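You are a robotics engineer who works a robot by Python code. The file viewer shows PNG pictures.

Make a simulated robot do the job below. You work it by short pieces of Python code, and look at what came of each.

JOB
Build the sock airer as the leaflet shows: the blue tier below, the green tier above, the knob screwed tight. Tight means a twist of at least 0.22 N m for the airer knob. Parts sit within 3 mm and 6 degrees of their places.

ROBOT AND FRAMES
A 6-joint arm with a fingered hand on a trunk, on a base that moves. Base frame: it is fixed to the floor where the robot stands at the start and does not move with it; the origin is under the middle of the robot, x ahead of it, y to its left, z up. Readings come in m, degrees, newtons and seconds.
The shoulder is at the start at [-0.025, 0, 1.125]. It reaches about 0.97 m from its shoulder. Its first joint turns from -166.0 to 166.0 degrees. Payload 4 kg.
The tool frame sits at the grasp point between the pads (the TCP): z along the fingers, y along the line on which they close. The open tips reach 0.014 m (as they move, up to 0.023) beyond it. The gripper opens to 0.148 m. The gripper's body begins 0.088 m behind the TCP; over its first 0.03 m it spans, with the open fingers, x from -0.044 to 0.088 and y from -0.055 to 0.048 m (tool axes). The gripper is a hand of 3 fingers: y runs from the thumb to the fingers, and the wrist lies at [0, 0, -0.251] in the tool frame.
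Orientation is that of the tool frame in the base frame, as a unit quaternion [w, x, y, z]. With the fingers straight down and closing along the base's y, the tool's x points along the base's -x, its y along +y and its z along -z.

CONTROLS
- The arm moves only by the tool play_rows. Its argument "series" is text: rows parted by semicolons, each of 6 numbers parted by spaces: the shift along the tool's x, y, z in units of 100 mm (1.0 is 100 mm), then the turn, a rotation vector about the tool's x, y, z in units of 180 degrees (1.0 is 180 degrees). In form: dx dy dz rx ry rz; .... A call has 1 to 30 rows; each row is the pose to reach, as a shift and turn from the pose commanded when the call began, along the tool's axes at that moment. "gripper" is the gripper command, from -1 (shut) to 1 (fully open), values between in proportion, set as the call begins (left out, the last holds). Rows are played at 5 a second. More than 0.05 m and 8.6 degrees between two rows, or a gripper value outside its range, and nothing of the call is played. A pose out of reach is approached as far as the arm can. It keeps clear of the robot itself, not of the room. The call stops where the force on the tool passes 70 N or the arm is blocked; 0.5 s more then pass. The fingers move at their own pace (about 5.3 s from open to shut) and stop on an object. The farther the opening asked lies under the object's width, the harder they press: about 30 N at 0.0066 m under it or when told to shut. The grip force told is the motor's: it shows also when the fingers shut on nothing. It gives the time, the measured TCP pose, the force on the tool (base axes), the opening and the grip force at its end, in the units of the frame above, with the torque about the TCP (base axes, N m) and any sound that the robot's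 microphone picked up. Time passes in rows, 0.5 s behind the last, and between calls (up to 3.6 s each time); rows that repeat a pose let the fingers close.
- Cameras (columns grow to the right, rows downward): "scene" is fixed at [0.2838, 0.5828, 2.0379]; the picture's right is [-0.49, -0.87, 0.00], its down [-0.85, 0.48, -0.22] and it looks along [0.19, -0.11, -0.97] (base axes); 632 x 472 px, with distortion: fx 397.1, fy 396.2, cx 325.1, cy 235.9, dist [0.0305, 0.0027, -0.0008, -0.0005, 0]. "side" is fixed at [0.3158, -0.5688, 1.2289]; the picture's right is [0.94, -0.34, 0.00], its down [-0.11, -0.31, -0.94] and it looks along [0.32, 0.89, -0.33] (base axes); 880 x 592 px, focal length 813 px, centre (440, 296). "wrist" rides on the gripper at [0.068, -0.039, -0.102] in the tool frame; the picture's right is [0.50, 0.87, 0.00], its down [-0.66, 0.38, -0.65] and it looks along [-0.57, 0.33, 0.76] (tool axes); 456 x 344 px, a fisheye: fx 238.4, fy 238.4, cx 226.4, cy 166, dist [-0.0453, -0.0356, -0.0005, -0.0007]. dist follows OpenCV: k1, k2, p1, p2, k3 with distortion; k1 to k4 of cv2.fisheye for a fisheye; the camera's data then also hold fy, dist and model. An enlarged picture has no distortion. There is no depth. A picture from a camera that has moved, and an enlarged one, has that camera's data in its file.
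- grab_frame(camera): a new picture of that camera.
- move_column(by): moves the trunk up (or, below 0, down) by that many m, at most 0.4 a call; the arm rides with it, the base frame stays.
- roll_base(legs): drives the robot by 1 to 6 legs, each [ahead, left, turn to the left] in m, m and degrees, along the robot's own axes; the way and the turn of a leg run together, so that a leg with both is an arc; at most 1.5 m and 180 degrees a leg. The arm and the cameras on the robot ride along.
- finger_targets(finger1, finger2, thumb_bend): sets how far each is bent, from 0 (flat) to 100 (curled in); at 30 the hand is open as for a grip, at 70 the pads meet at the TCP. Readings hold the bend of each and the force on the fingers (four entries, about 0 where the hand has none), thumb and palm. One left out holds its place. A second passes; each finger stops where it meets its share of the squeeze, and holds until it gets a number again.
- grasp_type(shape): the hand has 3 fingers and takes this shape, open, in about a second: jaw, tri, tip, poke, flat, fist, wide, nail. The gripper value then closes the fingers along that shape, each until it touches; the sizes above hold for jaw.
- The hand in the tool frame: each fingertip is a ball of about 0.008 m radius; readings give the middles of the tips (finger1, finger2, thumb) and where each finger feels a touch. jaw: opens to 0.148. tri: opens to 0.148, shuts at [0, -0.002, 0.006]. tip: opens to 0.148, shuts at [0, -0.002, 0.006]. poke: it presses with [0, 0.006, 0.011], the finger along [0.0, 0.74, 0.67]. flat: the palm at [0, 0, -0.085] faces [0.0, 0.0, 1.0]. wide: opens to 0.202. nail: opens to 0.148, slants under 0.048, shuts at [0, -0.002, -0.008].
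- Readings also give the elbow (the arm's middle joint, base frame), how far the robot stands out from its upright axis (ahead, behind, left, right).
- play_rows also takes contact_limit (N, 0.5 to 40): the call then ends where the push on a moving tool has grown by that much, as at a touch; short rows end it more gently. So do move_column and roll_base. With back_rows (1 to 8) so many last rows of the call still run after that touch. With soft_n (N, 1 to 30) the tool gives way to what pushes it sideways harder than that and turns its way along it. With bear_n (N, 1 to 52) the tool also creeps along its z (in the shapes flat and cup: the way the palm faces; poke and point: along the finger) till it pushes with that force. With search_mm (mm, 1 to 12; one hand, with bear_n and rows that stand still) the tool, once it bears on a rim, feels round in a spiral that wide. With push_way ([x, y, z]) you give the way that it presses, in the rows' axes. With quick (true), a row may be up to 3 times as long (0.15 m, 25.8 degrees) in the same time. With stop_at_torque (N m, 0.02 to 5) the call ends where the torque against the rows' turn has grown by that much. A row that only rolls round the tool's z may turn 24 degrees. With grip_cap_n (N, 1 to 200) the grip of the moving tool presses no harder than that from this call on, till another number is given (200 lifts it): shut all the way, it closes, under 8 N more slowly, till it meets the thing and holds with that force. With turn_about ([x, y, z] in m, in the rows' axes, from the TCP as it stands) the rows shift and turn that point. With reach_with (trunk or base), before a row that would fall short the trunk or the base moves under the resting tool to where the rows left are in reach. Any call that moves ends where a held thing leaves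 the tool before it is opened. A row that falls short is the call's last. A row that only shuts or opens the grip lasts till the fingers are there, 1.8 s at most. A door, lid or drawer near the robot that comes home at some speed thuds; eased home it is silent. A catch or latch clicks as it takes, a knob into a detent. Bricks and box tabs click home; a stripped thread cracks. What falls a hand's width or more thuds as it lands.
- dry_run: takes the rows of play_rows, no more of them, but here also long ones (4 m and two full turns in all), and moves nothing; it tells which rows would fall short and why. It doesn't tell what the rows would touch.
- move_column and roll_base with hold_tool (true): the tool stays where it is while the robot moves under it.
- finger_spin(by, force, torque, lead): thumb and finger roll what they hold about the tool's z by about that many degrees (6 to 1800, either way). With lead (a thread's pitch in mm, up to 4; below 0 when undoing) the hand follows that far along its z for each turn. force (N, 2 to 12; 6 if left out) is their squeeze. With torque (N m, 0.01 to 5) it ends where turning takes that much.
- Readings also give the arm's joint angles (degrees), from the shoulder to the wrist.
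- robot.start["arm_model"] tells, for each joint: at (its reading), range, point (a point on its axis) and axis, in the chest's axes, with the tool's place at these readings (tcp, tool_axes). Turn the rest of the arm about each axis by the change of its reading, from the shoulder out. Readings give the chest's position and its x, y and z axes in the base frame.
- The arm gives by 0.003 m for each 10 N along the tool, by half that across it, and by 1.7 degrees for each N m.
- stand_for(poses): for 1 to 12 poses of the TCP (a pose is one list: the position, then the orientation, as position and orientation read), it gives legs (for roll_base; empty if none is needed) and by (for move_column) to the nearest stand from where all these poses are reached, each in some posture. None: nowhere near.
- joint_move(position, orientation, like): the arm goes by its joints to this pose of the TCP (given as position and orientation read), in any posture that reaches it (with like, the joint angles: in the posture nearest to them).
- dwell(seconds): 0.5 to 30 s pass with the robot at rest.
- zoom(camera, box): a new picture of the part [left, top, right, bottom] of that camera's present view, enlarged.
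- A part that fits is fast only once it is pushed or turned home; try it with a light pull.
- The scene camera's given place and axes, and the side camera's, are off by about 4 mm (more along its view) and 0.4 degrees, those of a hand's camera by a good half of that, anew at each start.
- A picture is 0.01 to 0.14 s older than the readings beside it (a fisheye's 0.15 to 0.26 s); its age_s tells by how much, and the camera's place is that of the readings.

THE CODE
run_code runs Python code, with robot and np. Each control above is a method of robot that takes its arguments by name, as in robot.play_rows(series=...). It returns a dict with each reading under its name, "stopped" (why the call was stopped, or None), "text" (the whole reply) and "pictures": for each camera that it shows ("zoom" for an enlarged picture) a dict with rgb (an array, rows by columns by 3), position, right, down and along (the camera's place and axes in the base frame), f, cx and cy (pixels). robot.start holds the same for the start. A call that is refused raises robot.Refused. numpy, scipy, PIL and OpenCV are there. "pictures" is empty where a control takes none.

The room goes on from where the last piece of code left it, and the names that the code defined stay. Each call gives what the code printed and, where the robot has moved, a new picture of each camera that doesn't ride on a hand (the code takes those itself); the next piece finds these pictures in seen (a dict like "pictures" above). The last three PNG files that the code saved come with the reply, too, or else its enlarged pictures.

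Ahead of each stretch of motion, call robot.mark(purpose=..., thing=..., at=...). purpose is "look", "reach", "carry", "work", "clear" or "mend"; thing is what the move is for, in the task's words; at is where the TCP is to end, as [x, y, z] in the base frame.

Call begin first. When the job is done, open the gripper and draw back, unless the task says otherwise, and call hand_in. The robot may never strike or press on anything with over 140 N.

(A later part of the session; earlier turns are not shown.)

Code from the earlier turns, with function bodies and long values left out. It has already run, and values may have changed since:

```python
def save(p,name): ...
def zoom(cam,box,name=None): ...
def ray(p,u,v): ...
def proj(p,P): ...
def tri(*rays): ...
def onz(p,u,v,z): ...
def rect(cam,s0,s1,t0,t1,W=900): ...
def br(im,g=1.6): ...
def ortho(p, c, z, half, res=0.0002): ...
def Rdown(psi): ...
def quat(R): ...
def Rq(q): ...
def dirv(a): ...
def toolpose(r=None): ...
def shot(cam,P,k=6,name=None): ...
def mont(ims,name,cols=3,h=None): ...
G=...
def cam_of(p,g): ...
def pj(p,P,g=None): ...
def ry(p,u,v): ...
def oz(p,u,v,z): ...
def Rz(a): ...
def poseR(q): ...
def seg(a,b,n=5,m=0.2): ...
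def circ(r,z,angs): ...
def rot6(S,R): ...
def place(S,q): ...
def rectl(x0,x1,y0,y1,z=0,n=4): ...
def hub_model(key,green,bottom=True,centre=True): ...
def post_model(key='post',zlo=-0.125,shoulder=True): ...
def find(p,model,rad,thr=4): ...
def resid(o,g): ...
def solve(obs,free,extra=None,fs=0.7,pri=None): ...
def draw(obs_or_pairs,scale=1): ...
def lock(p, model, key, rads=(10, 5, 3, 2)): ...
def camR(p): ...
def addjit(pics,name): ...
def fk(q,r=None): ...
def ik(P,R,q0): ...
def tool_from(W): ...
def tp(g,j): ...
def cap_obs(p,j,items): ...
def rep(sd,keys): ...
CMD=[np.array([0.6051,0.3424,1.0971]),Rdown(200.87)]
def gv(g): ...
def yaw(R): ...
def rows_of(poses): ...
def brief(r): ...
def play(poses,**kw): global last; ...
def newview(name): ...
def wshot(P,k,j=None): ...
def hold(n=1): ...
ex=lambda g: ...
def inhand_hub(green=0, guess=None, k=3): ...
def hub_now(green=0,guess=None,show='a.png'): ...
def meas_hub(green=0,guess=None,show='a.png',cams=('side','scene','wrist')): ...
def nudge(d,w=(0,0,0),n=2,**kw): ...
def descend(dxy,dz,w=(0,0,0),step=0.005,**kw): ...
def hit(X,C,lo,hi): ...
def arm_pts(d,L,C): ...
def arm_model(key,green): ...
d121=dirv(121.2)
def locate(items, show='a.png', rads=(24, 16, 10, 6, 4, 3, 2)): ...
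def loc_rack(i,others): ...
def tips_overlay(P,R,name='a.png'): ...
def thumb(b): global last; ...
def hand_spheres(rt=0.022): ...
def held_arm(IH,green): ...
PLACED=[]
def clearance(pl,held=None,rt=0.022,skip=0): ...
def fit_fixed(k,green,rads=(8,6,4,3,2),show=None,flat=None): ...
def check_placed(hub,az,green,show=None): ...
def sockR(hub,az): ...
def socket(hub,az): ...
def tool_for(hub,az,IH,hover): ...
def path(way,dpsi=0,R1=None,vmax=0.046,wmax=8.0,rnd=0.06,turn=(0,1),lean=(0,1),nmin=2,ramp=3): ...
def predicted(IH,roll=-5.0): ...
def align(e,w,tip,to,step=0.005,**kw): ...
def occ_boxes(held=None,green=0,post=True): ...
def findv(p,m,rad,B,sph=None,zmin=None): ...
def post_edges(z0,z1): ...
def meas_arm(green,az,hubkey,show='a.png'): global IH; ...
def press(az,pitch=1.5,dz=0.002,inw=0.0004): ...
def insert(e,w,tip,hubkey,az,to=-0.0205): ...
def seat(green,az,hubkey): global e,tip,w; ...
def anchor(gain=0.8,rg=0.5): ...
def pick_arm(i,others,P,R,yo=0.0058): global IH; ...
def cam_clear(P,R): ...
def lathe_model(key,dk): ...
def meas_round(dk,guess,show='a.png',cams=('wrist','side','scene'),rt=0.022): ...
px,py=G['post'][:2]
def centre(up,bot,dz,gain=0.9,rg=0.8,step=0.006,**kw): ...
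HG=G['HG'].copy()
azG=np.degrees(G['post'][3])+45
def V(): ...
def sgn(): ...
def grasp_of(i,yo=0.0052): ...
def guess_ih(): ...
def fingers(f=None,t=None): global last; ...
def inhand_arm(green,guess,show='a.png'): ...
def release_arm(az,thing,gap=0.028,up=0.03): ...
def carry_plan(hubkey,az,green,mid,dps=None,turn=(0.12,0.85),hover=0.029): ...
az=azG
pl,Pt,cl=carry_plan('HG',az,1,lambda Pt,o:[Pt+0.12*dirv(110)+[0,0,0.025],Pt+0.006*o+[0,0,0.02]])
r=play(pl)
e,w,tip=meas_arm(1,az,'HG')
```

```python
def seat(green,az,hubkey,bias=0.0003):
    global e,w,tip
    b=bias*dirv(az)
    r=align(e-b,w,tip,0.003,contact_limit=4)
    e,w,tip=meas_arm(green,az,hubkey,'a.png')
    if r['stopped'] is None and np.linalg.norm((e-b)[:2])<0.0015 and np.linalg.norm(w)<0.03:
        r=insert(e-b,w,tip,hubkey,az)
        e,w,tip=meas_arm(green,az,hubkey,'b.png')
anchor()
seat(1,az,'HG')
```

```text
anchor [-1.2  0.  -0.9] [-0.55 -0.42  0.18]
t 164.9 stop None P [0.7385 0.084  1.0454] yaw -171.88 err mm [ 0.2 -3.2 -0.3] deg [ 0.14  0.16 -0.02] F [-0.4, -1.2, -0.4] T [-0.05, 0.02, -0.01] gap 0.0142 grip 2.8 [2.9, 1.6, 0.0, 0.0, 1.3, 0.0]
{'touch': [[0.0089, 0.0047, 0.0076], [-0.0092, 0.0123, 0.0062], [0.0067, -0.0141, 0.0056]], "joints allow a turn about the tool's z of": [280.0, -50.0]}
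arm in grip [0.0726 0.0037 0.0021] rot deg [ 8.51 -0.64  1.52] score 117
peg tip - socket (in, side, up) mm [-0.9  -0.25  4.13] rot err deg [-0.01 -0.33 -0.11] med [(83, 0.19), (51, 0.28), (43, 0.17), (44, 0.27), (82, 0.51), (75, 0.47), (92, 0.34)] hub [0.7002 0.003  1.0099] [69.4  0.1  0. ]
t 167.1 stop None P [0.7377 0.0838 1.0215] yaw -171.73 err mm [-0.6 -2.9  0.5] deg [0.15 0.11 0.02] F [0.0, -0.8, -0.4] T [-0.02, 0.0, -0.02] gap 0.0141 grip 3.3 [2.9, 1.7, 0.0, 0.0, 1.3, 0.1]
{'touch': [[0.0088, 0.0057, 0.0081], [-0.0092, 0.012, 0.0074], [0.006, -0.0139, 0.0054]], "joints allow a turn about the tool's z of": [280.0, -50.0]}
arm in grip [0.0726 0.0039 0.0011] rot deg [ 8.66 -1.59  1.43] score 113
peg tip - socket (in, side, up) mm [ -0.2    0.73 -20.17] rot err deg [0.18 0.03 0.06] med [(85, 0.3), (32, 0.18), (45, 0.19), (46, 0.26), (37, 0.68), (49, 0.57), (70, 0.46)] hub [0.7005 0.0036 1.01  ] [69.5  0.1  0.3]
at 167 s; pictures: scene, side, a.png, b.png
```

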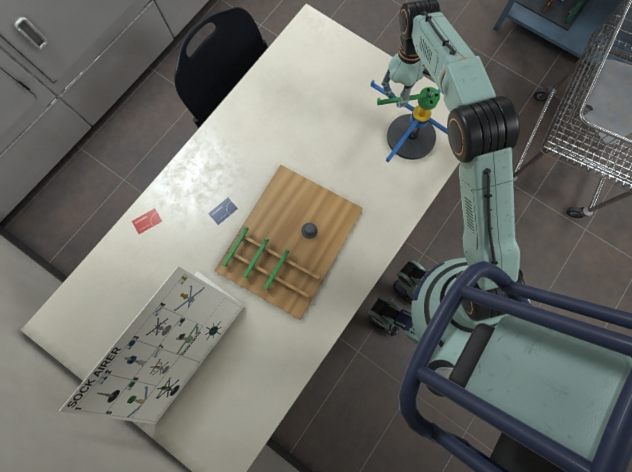

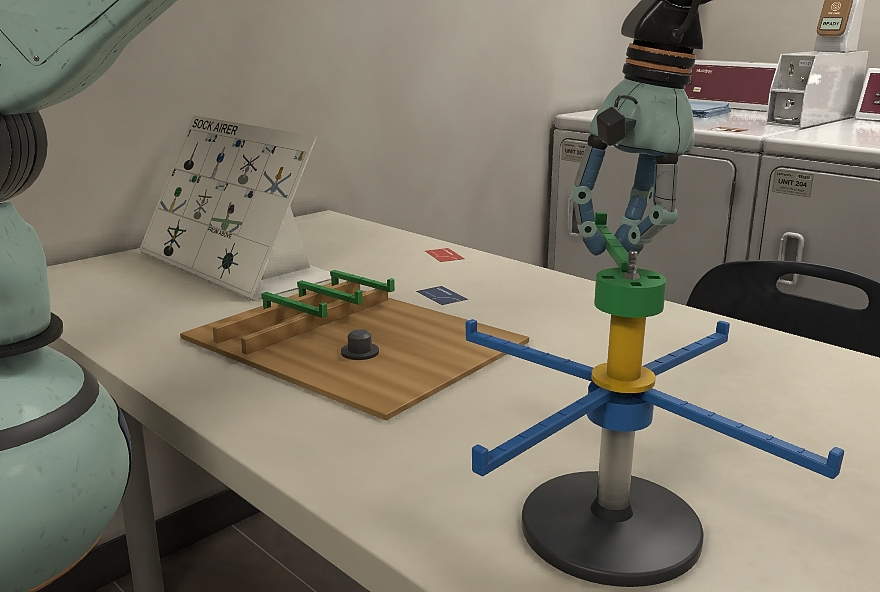

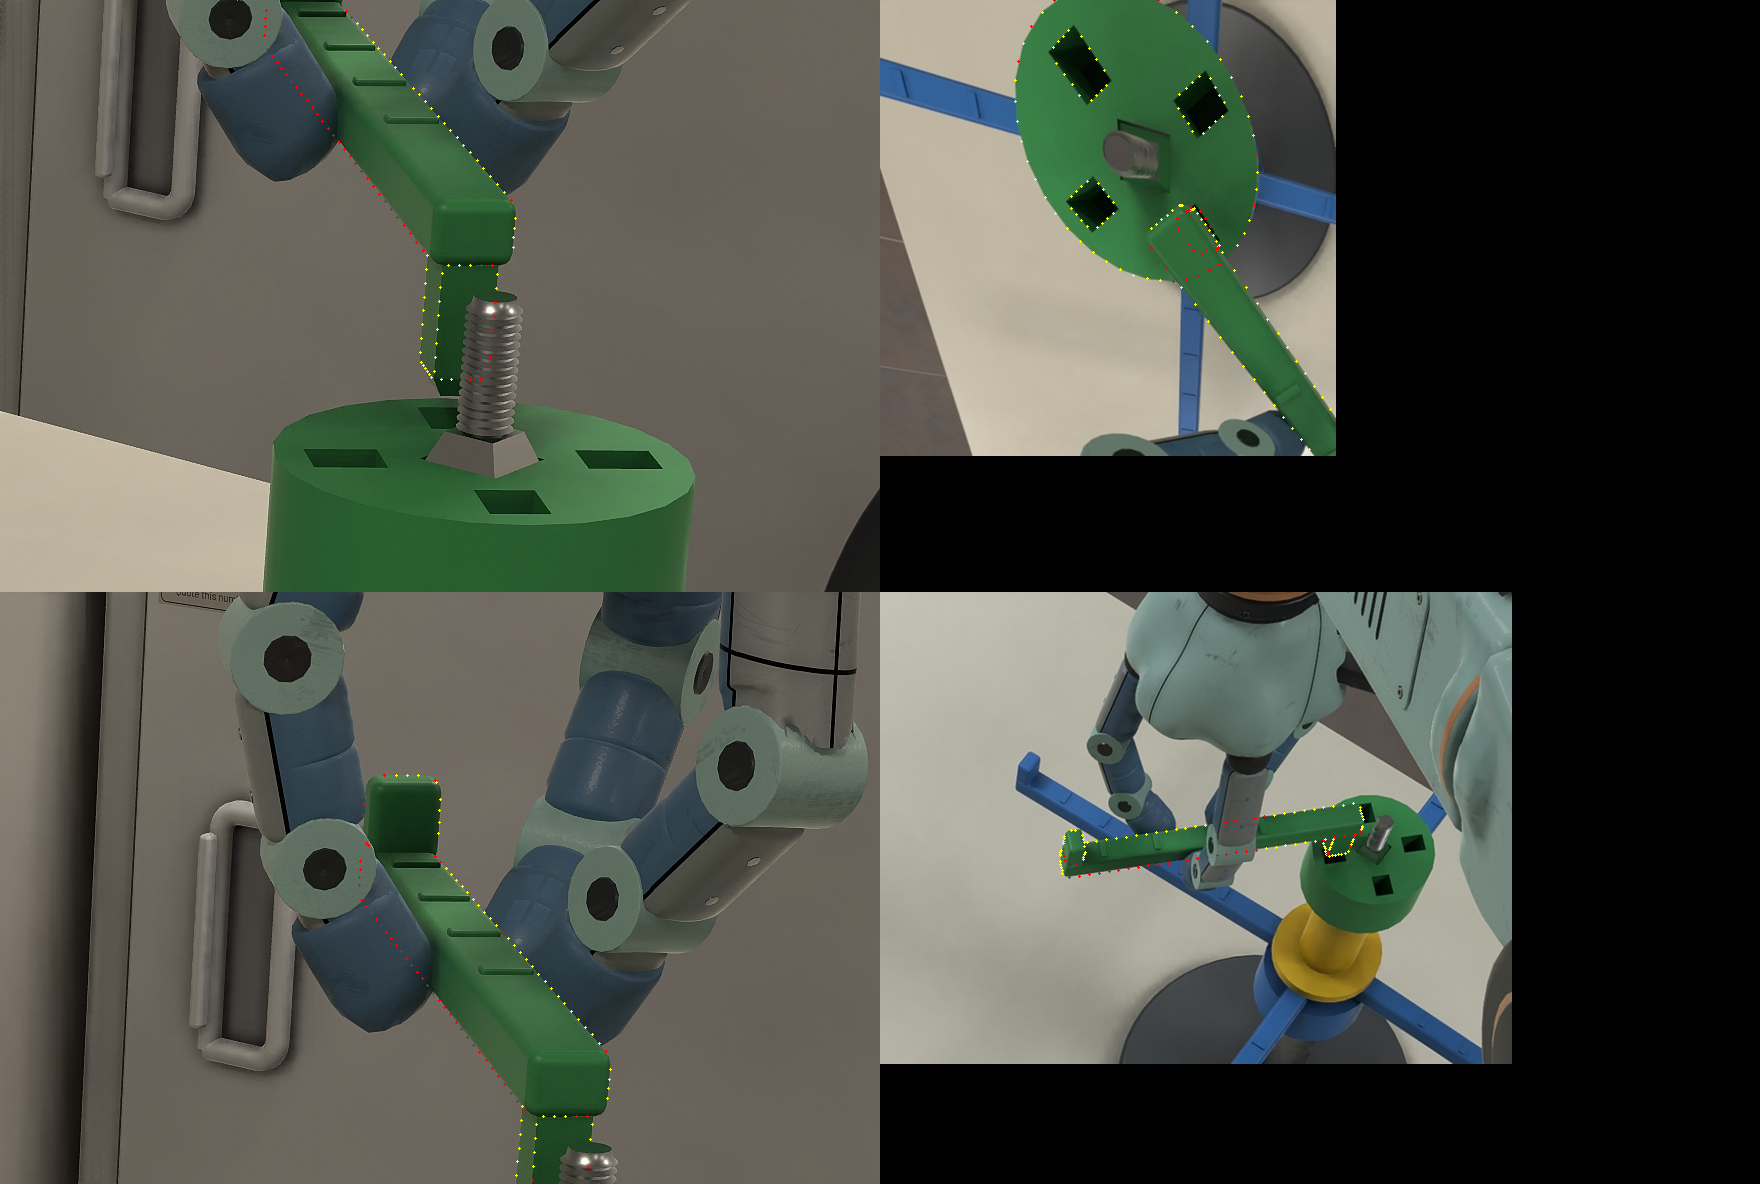

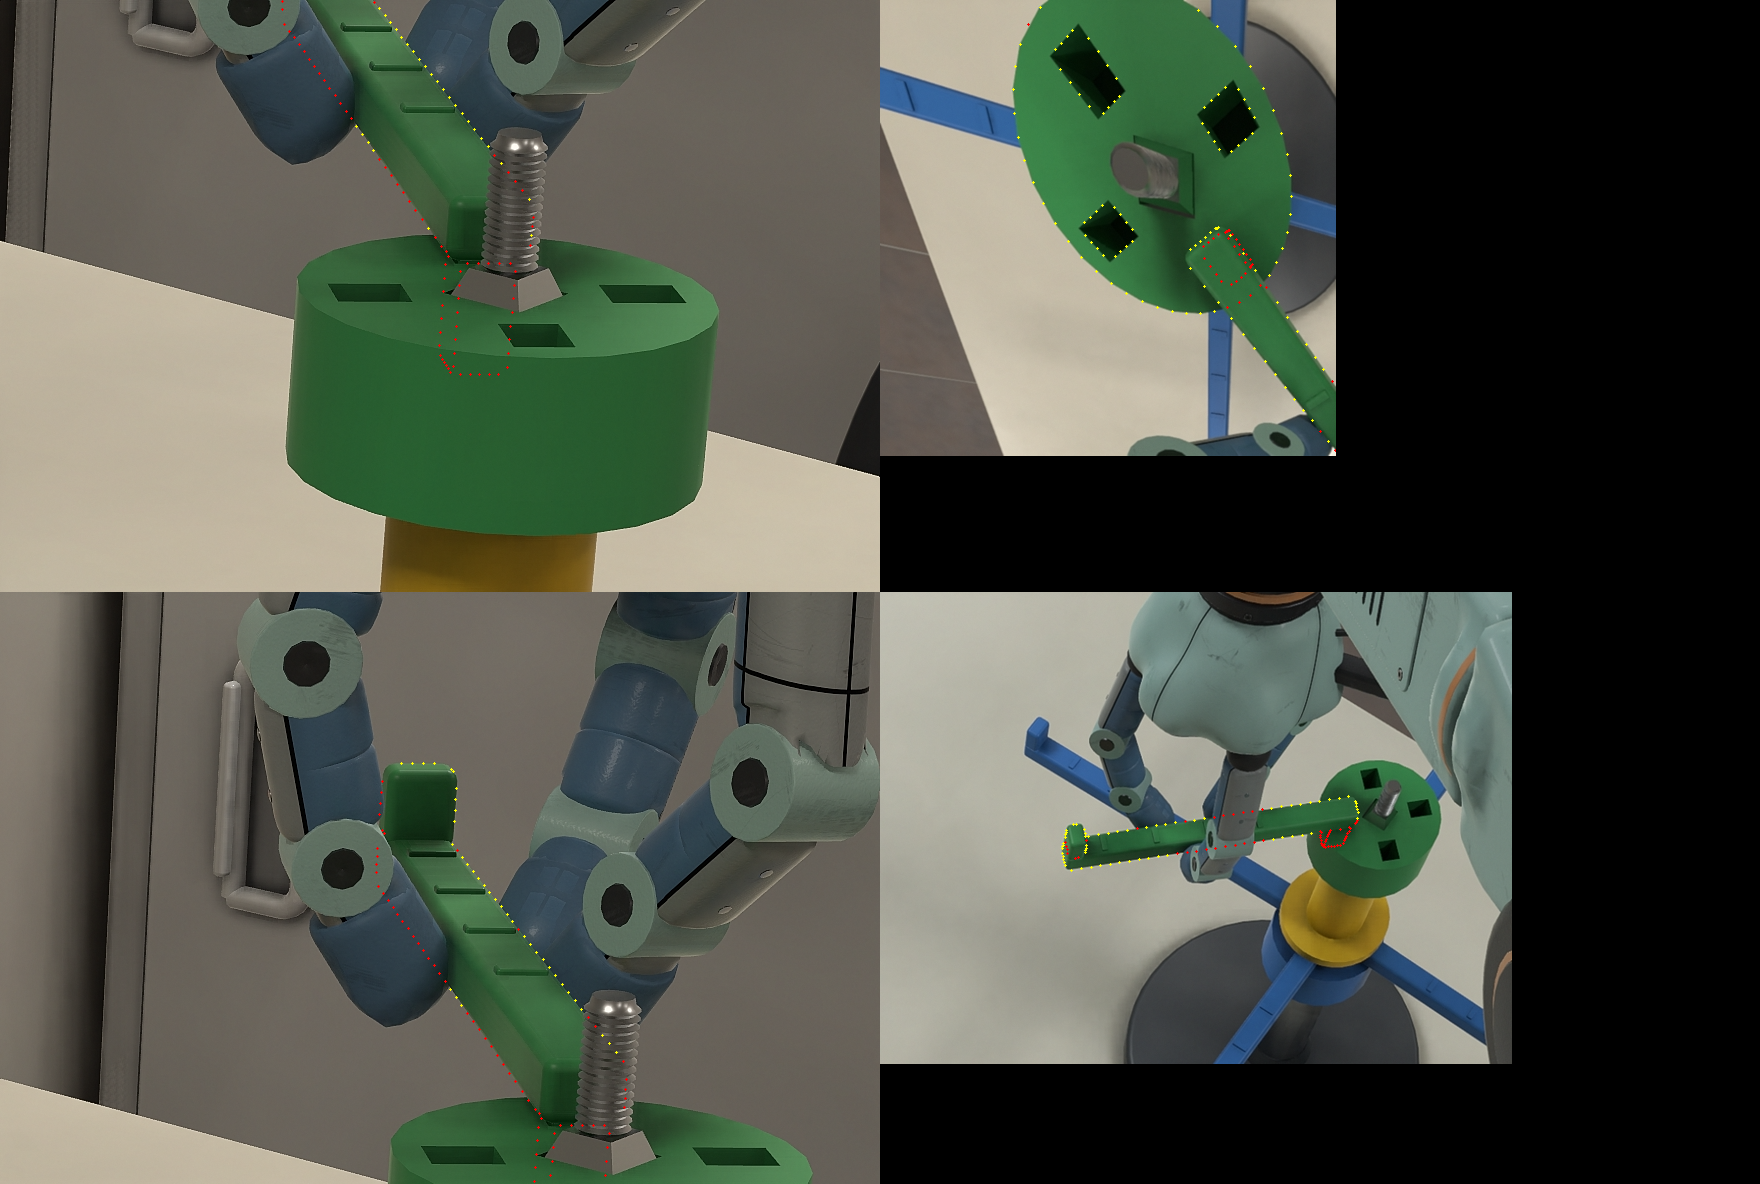

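```python
release_arm(az,'green arm')
MIR=False
PLACED.append((socket(HG,az)+[0,0,.005],socket(HG,az)+0.131*dirv(az)))
print(G['a3'],G['a5'],G['a7'])
```

```text
t 168.7 stop None P [0.7397 0.0873 1.0496] yaw -171.73 err mm [-2.5 -4.3 -1.4] deg [0.15 0.11 0.02] F [-0.5, -0.6, -0.3] T [0.0, 0.0, -0.01] gap 0.0292 grip 0.1 [0.0, 0.1, 0.1, 0.1, 0.1, 0.1]
{"joints allow a turn about the tool's z of": [280.0, -50.0]}
[0.4822 0.6867 0.8003 2.1151] [0.5472 0.726  0.8002 2.1152] [0.6123 0.7652 0.8003 2.1151]
at 169 s; pictures: scene, side
```

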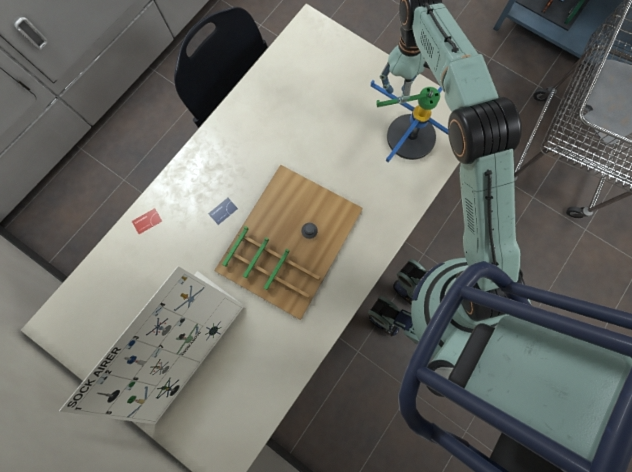

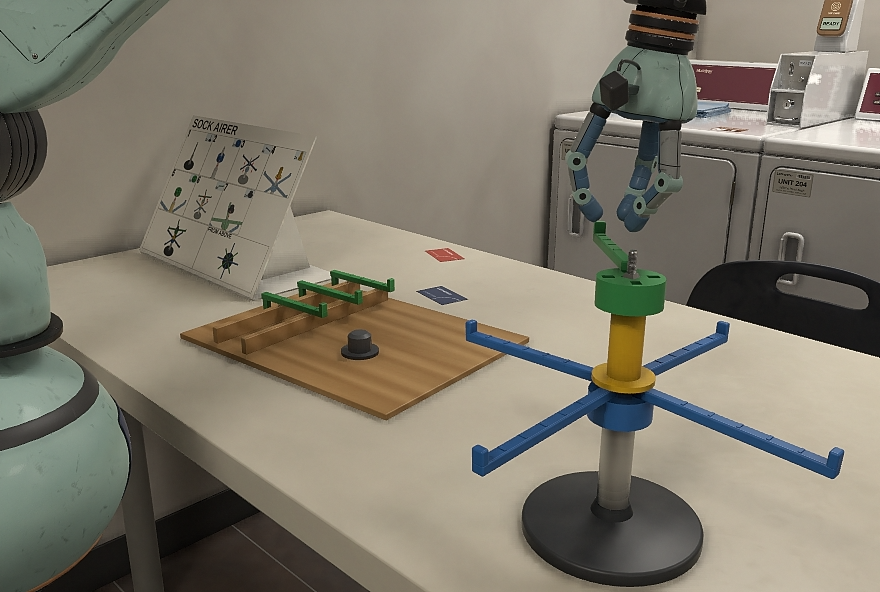

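```python
check_placed(HG,az,1)
Pg,a=grasp_of(3,0.0058)
dps=(a-yaw(CMD[1])+180)%360-180
pl=path([CMD[0]+0.08*dirv(115)+[0,0,0.03],Pg+[0,0,0.10],Pg+[0,0,0.019]],dpsi=dps,R1=Rdown(a),turn=(0.05,0.85),lean=(0,0.6))
print(len(pl),dps,clearance(pl));print(robot.dry_run(series=rows_of(pl))['text'][:200])
```

```text
placed az 70: off mm [-1.76  1.44 -1.14] yaw,roll,pitch [ 0.38  0.11 -3.9 ] 164
18 -67.04210014832535 {'post': (0.055, 0), 'rack': (-0.011, 17), 'stack': (0.048, 0), 'arm4': (0.012, 1)}
every row is in reach
fingertips at the last pose, as now bent (base frame): [[0.525, 0.648, 0.82], [0.545, 0.615, 0.82], [0.507, 0.615, 0.821]]
at 169 s; pictures: scene, side, 961_zoom.png, 962_zoom.png, 963_zoom.png
```

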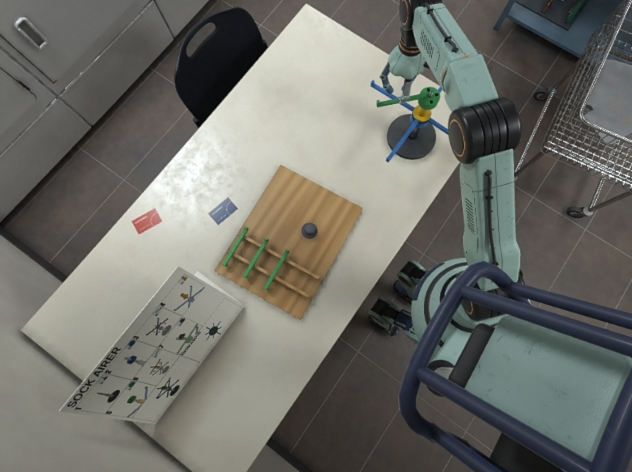

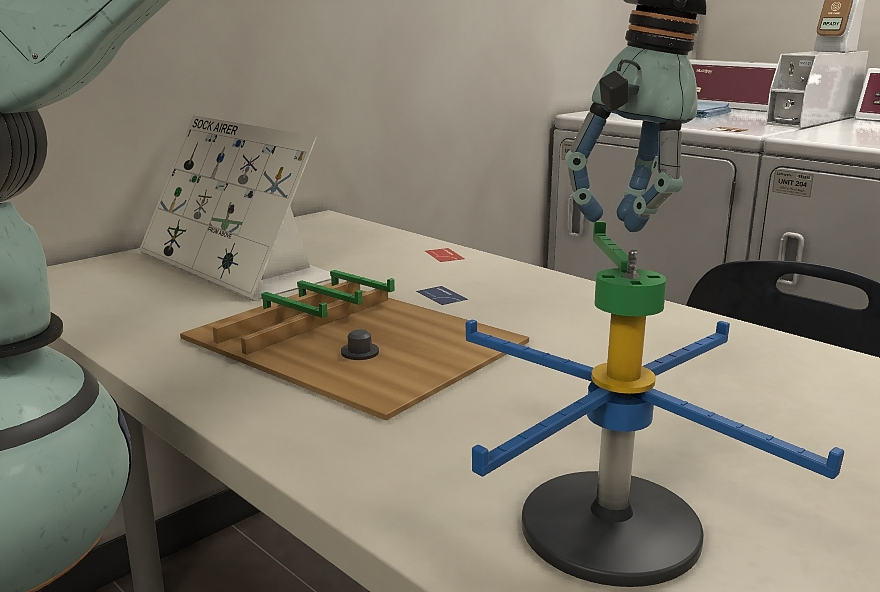

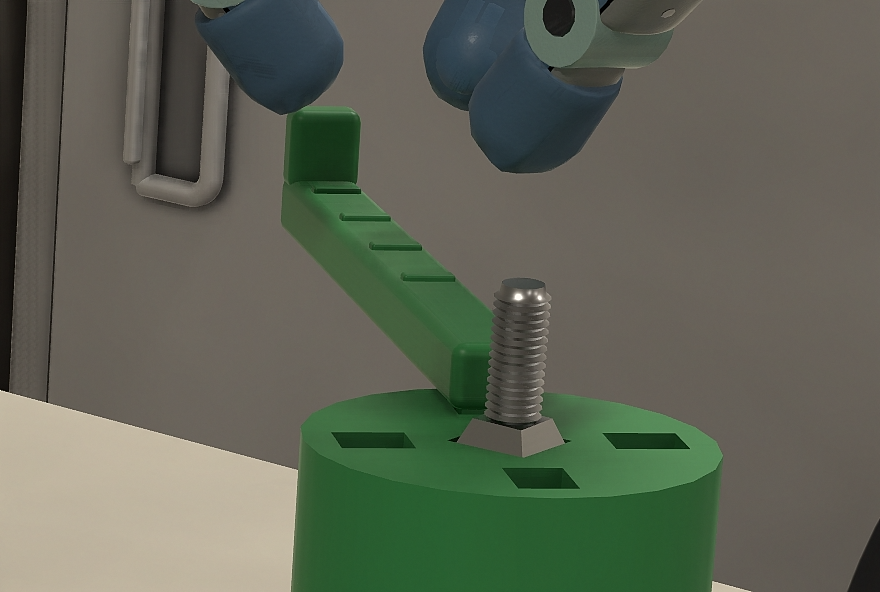

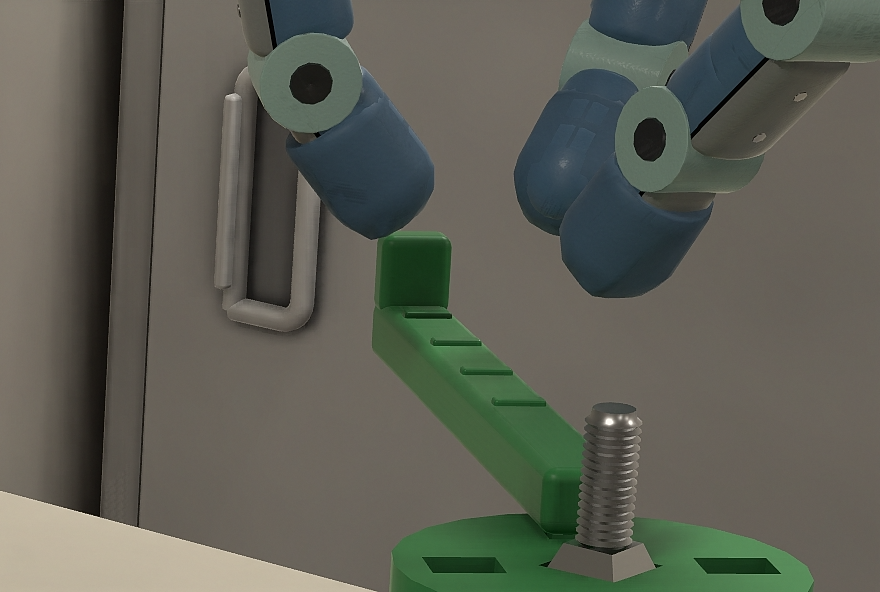

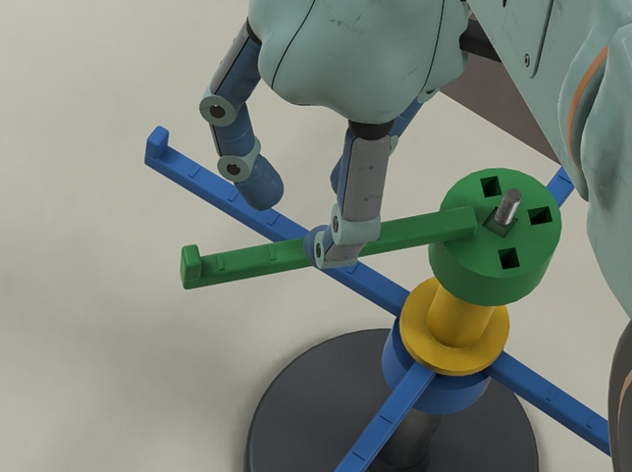

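```python
robot.mark(purpose="reach", thing="green arm", at=[float(v) for v in Pg])
play(pl)
P,R=loc_rack(3,[5,7]);print(P-Pg)
if np.linalg.norm((P-Pg)[:2])<0.007: ok=pick_arm(3,[5,7],P,R);print(ok)
```

```text
t 172.8 stop None P [0.5248 0.6237 0.8277] yaw 120.92 err mm [ 0.1 -4.   5.1] deg [ 0.11  0.2  -0.27] F [-0.9, -0.9, -0.4] T [0.01, -0.02, 0.03] gap 0.0292 grip 0.0 [0.0, 0.0, 0.0, 0.0, 0.0, 0.0]
{"joints allow a turn about the tool's z of": [150.0, -190.0]}
tool [0.5256 0.6269 0.8273] yaw 121.14 z [-0.0054 -0.0004] jt [-0.0004  0.0007  0.0002 -0.0015  0.0026  0.0027] med [np.float64(0.24), np.float64(0.25), np.float64(0.52), np.float64(0.24)] vs CMD [ 1.  -0.7  4.7]
[ 0.001  -0.0007  0.0237]
t 174.1 stop None P [0.5257 0.627  0.8048] yaw 120.92 err mm [ 1.7 -1.   5.6] deg [ 0.11  0.2  -0.27] F [-0.3, -0.8, 0.9] T [0.0, -0.01, -0.02] gap 0.0288 grip 0.0 [1.1, 0.1, 0.0, 0.0, 0.0, 0.1]
{'touch': [[0.0262, 0.0108, 0.0118], None, None], "joints allow a turn about the tool's z of": [150.0, -190.0]}
tool [0.5248 0.6288 0.8074] yaw 121.16 z [-0.0058 -0.0006] jt [ 0.0003  0.0007  0.0021 -0.0014  0.0015  0.0044] med [np.float64(0.21), np.float64(0.26), np.float64(0.66), np.float64(0.27)] vs CMD [0.8 0.8 8.1]
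bar in tool [ 0.0716 -0.0065  0.0073]
False
at 174 s; pictures: scene, side, a.png
```

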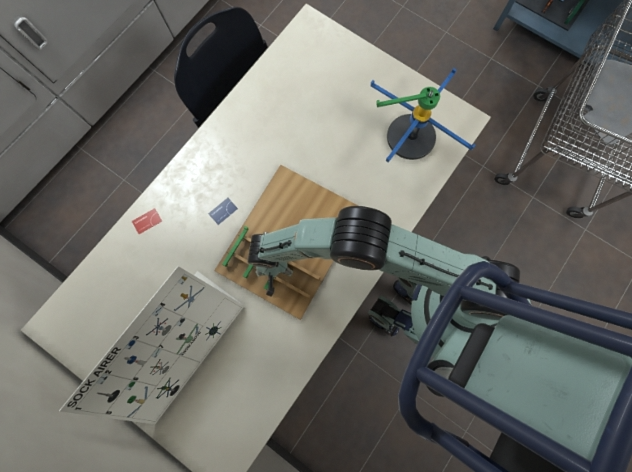

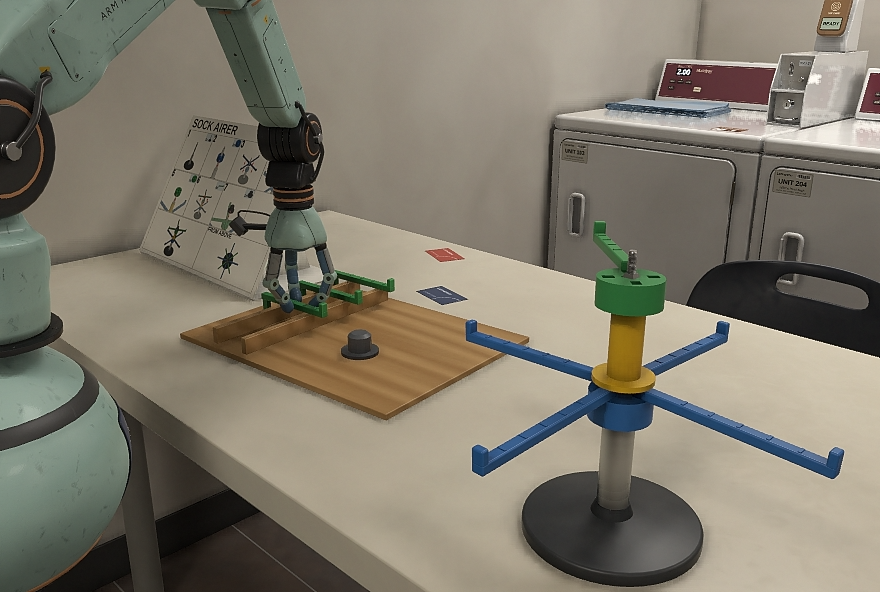

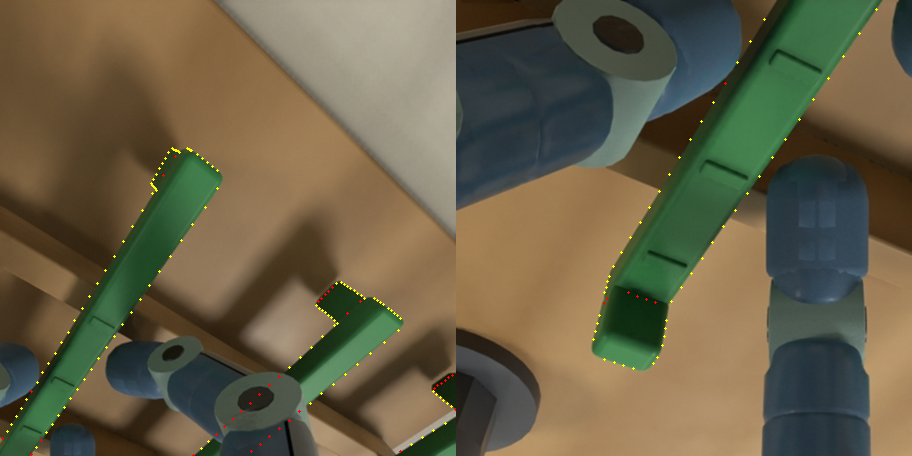

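```python
r=nudge(-0.0012*d121+np.array([0,0,-0.0033]),n=2,gripper=gv(0.025),contact_limit=5)
P,R=loc_rack(3,[5,7]);print('bar in tool',R.T@(G['a3'][:3]-P))
if abs(P[2]-Pg[2]-0.0002)<0.0019:
    anchor(0.6,0.4);fingers(65,70);IH=inhand_arm(1,guess_ih())
```

```text
t 175.0 stop None P [0.5246 0.6246 0.8002] yaw 120.92 err mm [-0.  -2.4  4.3] deg [ 0.11  0.2  -0.27] F [-0.3, -0.1, 2.9] T [0.05, -0.01, -0.01] gap 0.0223 grip 0.1 [2.4, 1.6, 0.0, 0.1, 0.0, 0.0]
{'touch': [[0.0272, 0.0131, 0.0071], [-0.0275, 0.0124, 0.006], None], "joints allow a turn about the tool's z of": [150.0, -190.0]}
tool [0.5244 0.6281 0.8006] yaw 120.61 z [-0.007   0.0047] jt [-0.0005  0.0014  0.0006  0.0033  0.0031 -0.0064] med [np.float64(0.22), np.float64(0.13), np.float64(1.11), np.float64(0.39)] vs CMD [-0.3  1.1  4.7]
bar in tool [ 0.072  -0.0065  0.0009]
at 175 s; pictures: scene, side, a.png
```

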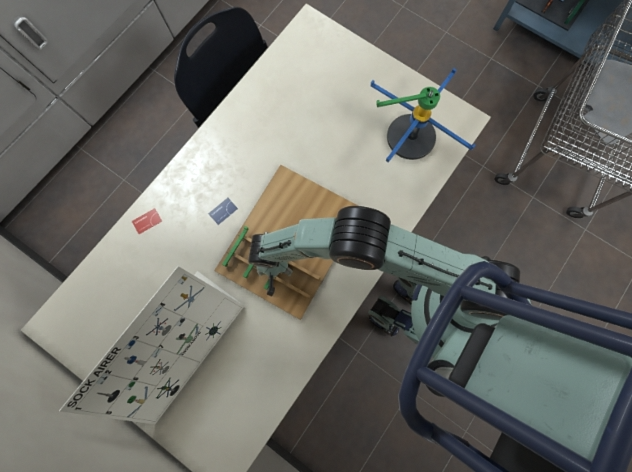

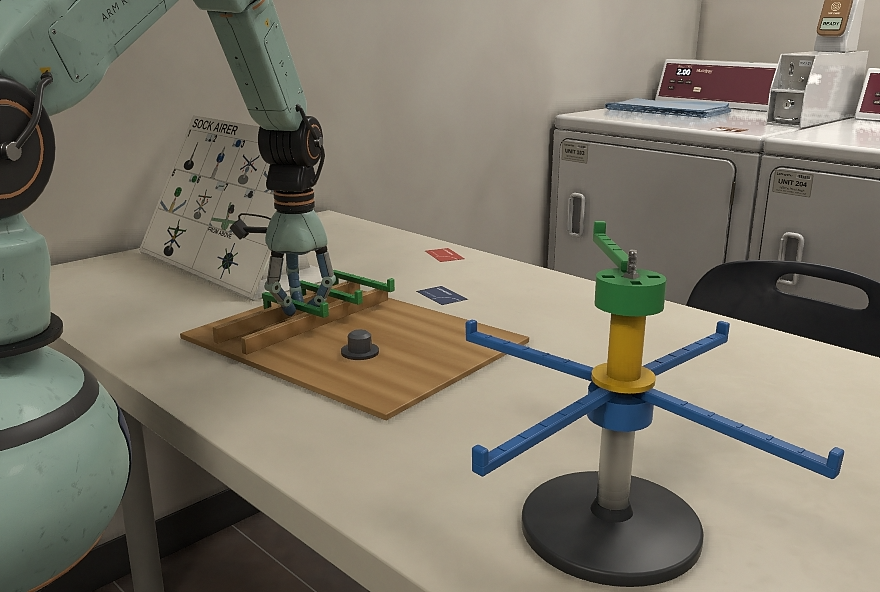

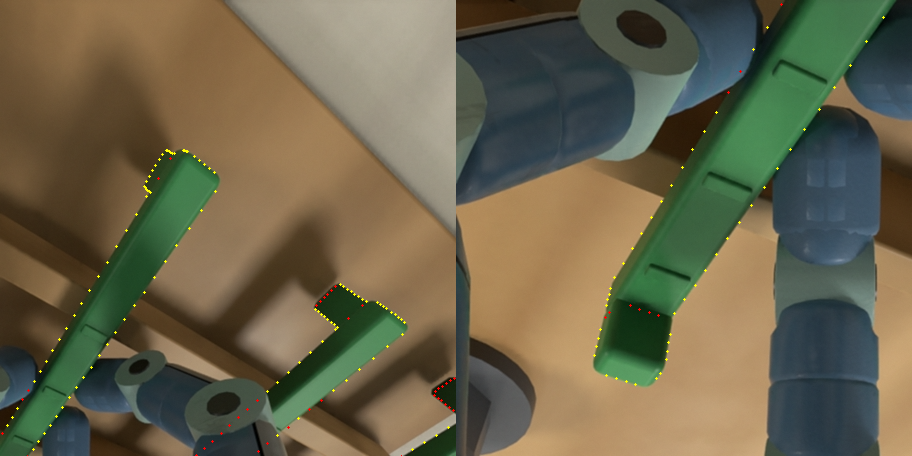

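```python
r=nudge(np.array([0,0,0.0026]),n=1)
P,R=loc_rack(3,[5,7]);print('bar in tool',R.T@(G['a3'][:3]-P))
zz=(P[2]+r['position'][2])/2
if abs(zz-Pg[2])<0.0019:
    anchor(0.6,0.4);fingers(65,70);IH=inhand_arm(1,guess_ih())
```

```text
t 175.7 stop None P [0.5252 0.6242 0.8026] yaw 120.92 err mm [ 0.6 -2.8  4.1] deg [ 0.11  0.2  -0.27] F [0.3, 0.0, -0.8] T [0.01, -0.03, -0.02] gap 0.0248 grip 0.1 [0.0, 0.0, 0.0, 0.0, 0.1, 0.0]
{"joints allow a turn about the tool's z of": [150.0, -190.0]}
tool [0.5241 0.6275 0.8021] yaw 120.62 z [-0.007   0.0043] jt [-0.0012  0.0015 -0.      0.0029  0.0034 -0.0044] med [np.float64(0.26), np.float64(0.18), np.float64(1.16), np.float64(0.33)] vs CMD [-0.5  0.5  3.5]
bar in tool [ 0.0723 -0.0059  0.0023]
anchor [-0.5  0.5  3.5] [ 0.25  0.4  -0.56]
t 177.0 stop None P [0.5243 0.6235 0.8028] yaw 120.92 err mm [ 0.  -3.8  2.1] deg [-0.09  0.1  -0.04] F [-0.4, -0.1, 1.6] T [-0.02, 0.06, 0.02] gap 0.0128 grip 11.1 [4.4, 5.1, 0.1, 0.0, 10.2, 0.0]
{'mean force': [-0.2, -0.31, 0.89], 'touch': [[0.0145, 0.0042, 0.0073], [-0.015, 0.0044, 0.006], [0.0005, -0.0081, 0.0078]]}
[[0.0152, 0.0103, 0.0052], [-0.0148, 0.0097, 0.0061], [-0.0002, -0.0136, 0.0084]] [65.0, 65.0, 70.0]
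arm in grip [ 0.0726 -0.004   0.0027] rot deg [-6.22  0.5   0.17] score 117
at 177 s; pictures: scene, side, a.png
```

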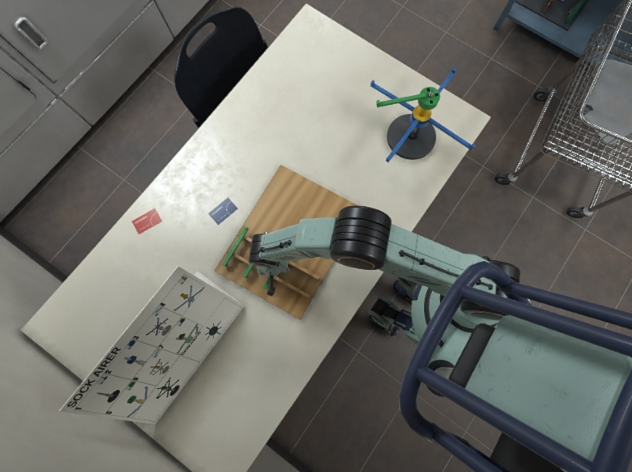

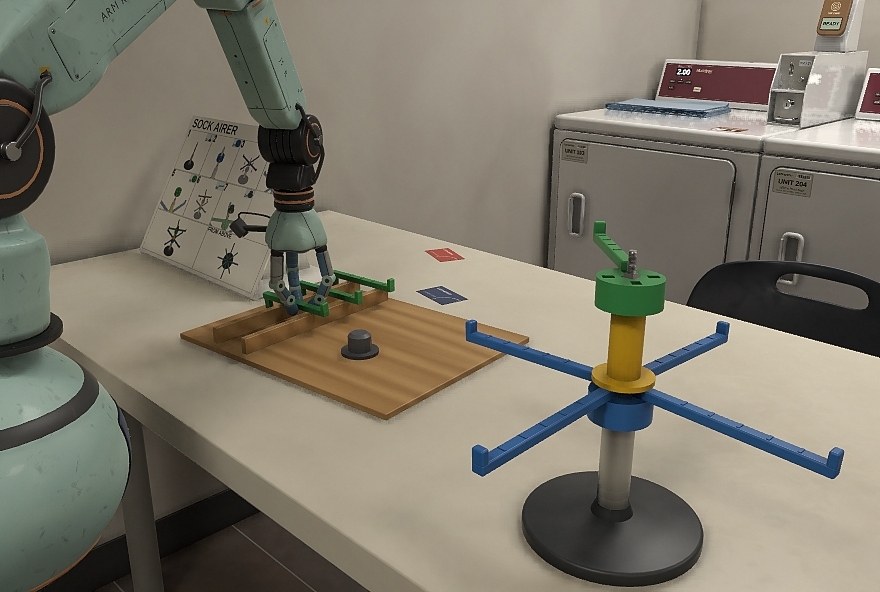

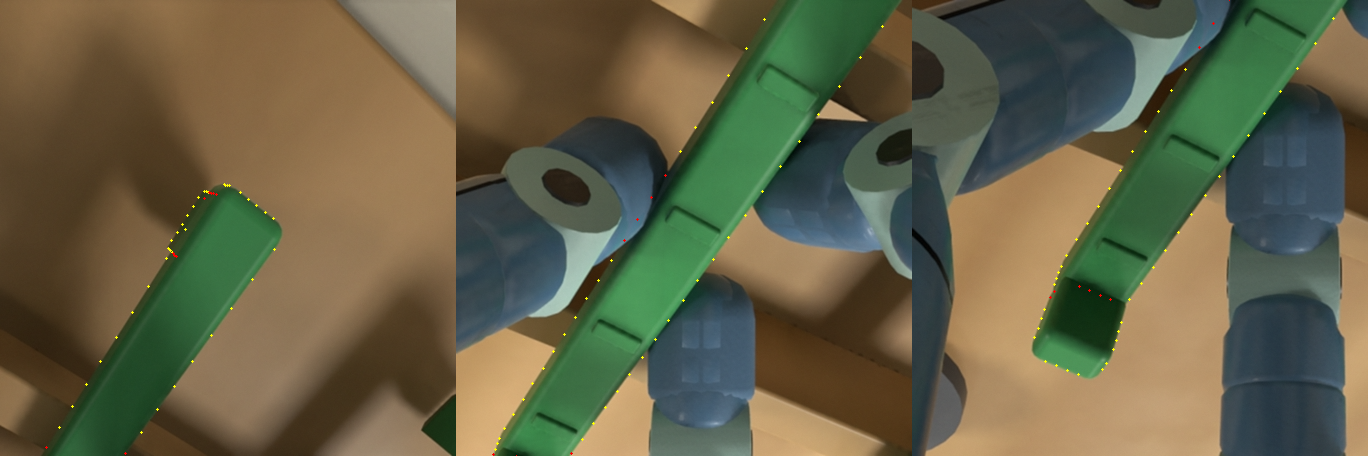

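```python
az=azG+180
q=meas_hub(1,G['HG'],show='a.png',cams=('side','scene'));print(q-G['HG'])
G['HG']=q.copy();G['HG'][2]=HG[2]
pl,Pt,cl=carry_plan('HG',az,1,lambda Pt,o:[np.r_[px,py,Pt[2]+0.03]+0.12*dirv(165),Pt+0.006*o+[0,0,0.025]])
print(Pt,[np.round(p,3) for p,_ in pl[-9:]])
```

```text
hub [0.7006 0.0038 1.0104] off mm [0.33 0.73] sd [0.05 0.06 0.03] yaw 45.06 up [0.0142 0.0375]
[ 0.0001  0.0002  0.0003  0.0031 -0.0017  0.0341]
23 dpsi -51 {'post': (0.005, 22), 'stack': (0.008, 22), 'arm4': (0.026, 22)}
every row is in reach
fingertips at the last pose, as now bent (base frame): [[0.688, -0.076, 1.046], [0.677, -0.104, 1.047], [0.661, -0.081, 1.046]]
[ 0.6729 -0.0826  1.0542] [array([0.572, 0.156, 1.055]), array([0.577, 0.112, 1.065]), array([0.582, 0.067, 1.076]), array([0.597, 0.024, 1.081]), array([ 0.62 , -0.016,  1.082]), array([ 0.646, -0.053,  1.08 ]), array([ 0.665, -0.079,  1.075]), array([ 0.672, -0.085,  1.061]), array([ 0.673, -0.084,  1.054])]
at 177 s; pictures: scene, side, a.png
```

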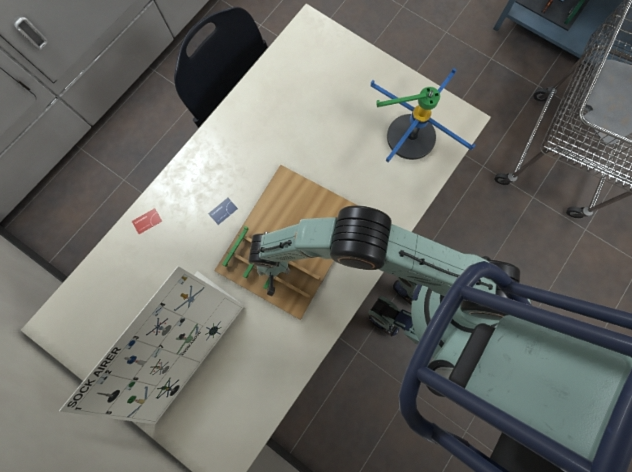

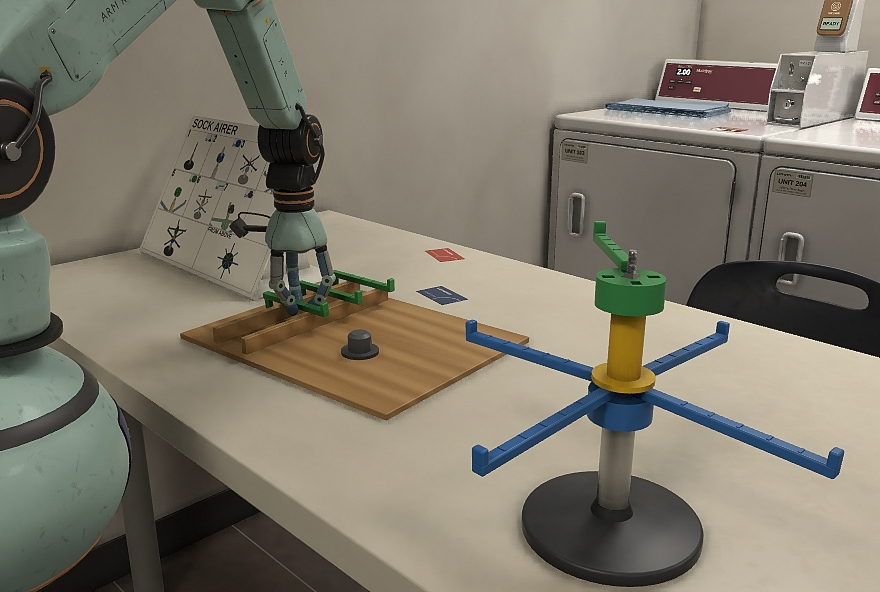

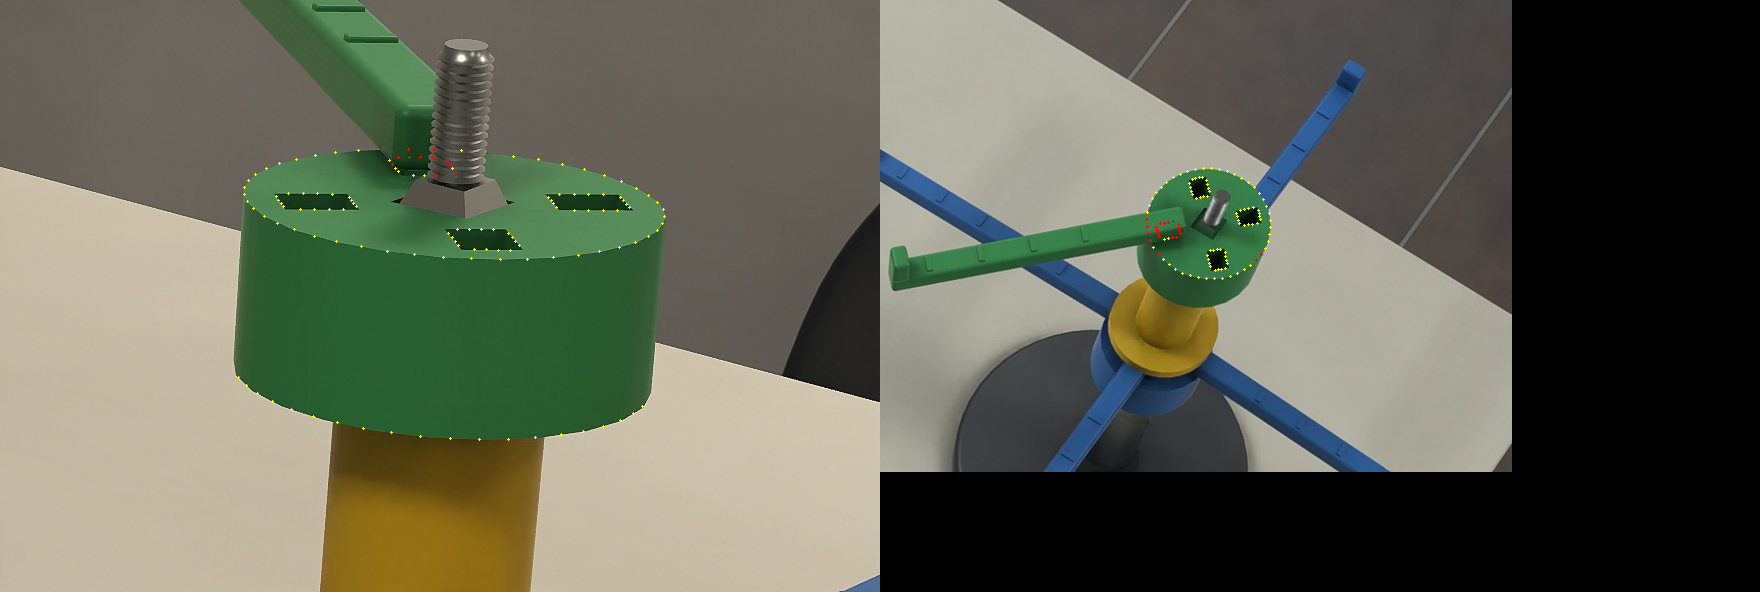

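```python
G['HG']=q.copy()
robot.mark(purpose="carry", thing="green arm", at=[float(v) for v in Pt-[0,0,0.030]])
r=play(pl)
e,w,tip=meas_arm(1,az,'HG')
```

```text
t 182.0 stop None P [ 0.6743 -0.0857  1.0546] yaw 69.61 err mm [ 1.7 -2.1  0.4] deg [ 0.09 -0.06  0.12] F [0.5, -0.1, -0.6] T [0.0, 0.02, -0.04] gap 0.0128 grip 10.0 [4.8, 5.4, 0.0, 0.1, 10.2, 0.0]
{'touch': [[0.0146, 0.0042, 0.0067], [-0.0149, 0.0042, 0.0071], [0.0009, -0.0081, 0.0074]], "joints allow a turn about the tool's z of": [180.0, -160.0]}
arm in grip [ 0.073 -0.003  0.004] rot deg [-5.2   1.4   0.13] score 103
peg tip - socket (in, side, up) mm [-0.54 -2.33  8.51] rot err deg [1.16 0.25 0.29] med [(68, 0.29), (54, 0.37), (38, 0.25), (45, 0.33), (48, 0.65), (48, 0.65), (92, 0.3)] hub [0.7006 0.0038 1.0104] [69.6  0.   2.3]
at 182 s; pictures: scene, side, a.png
```

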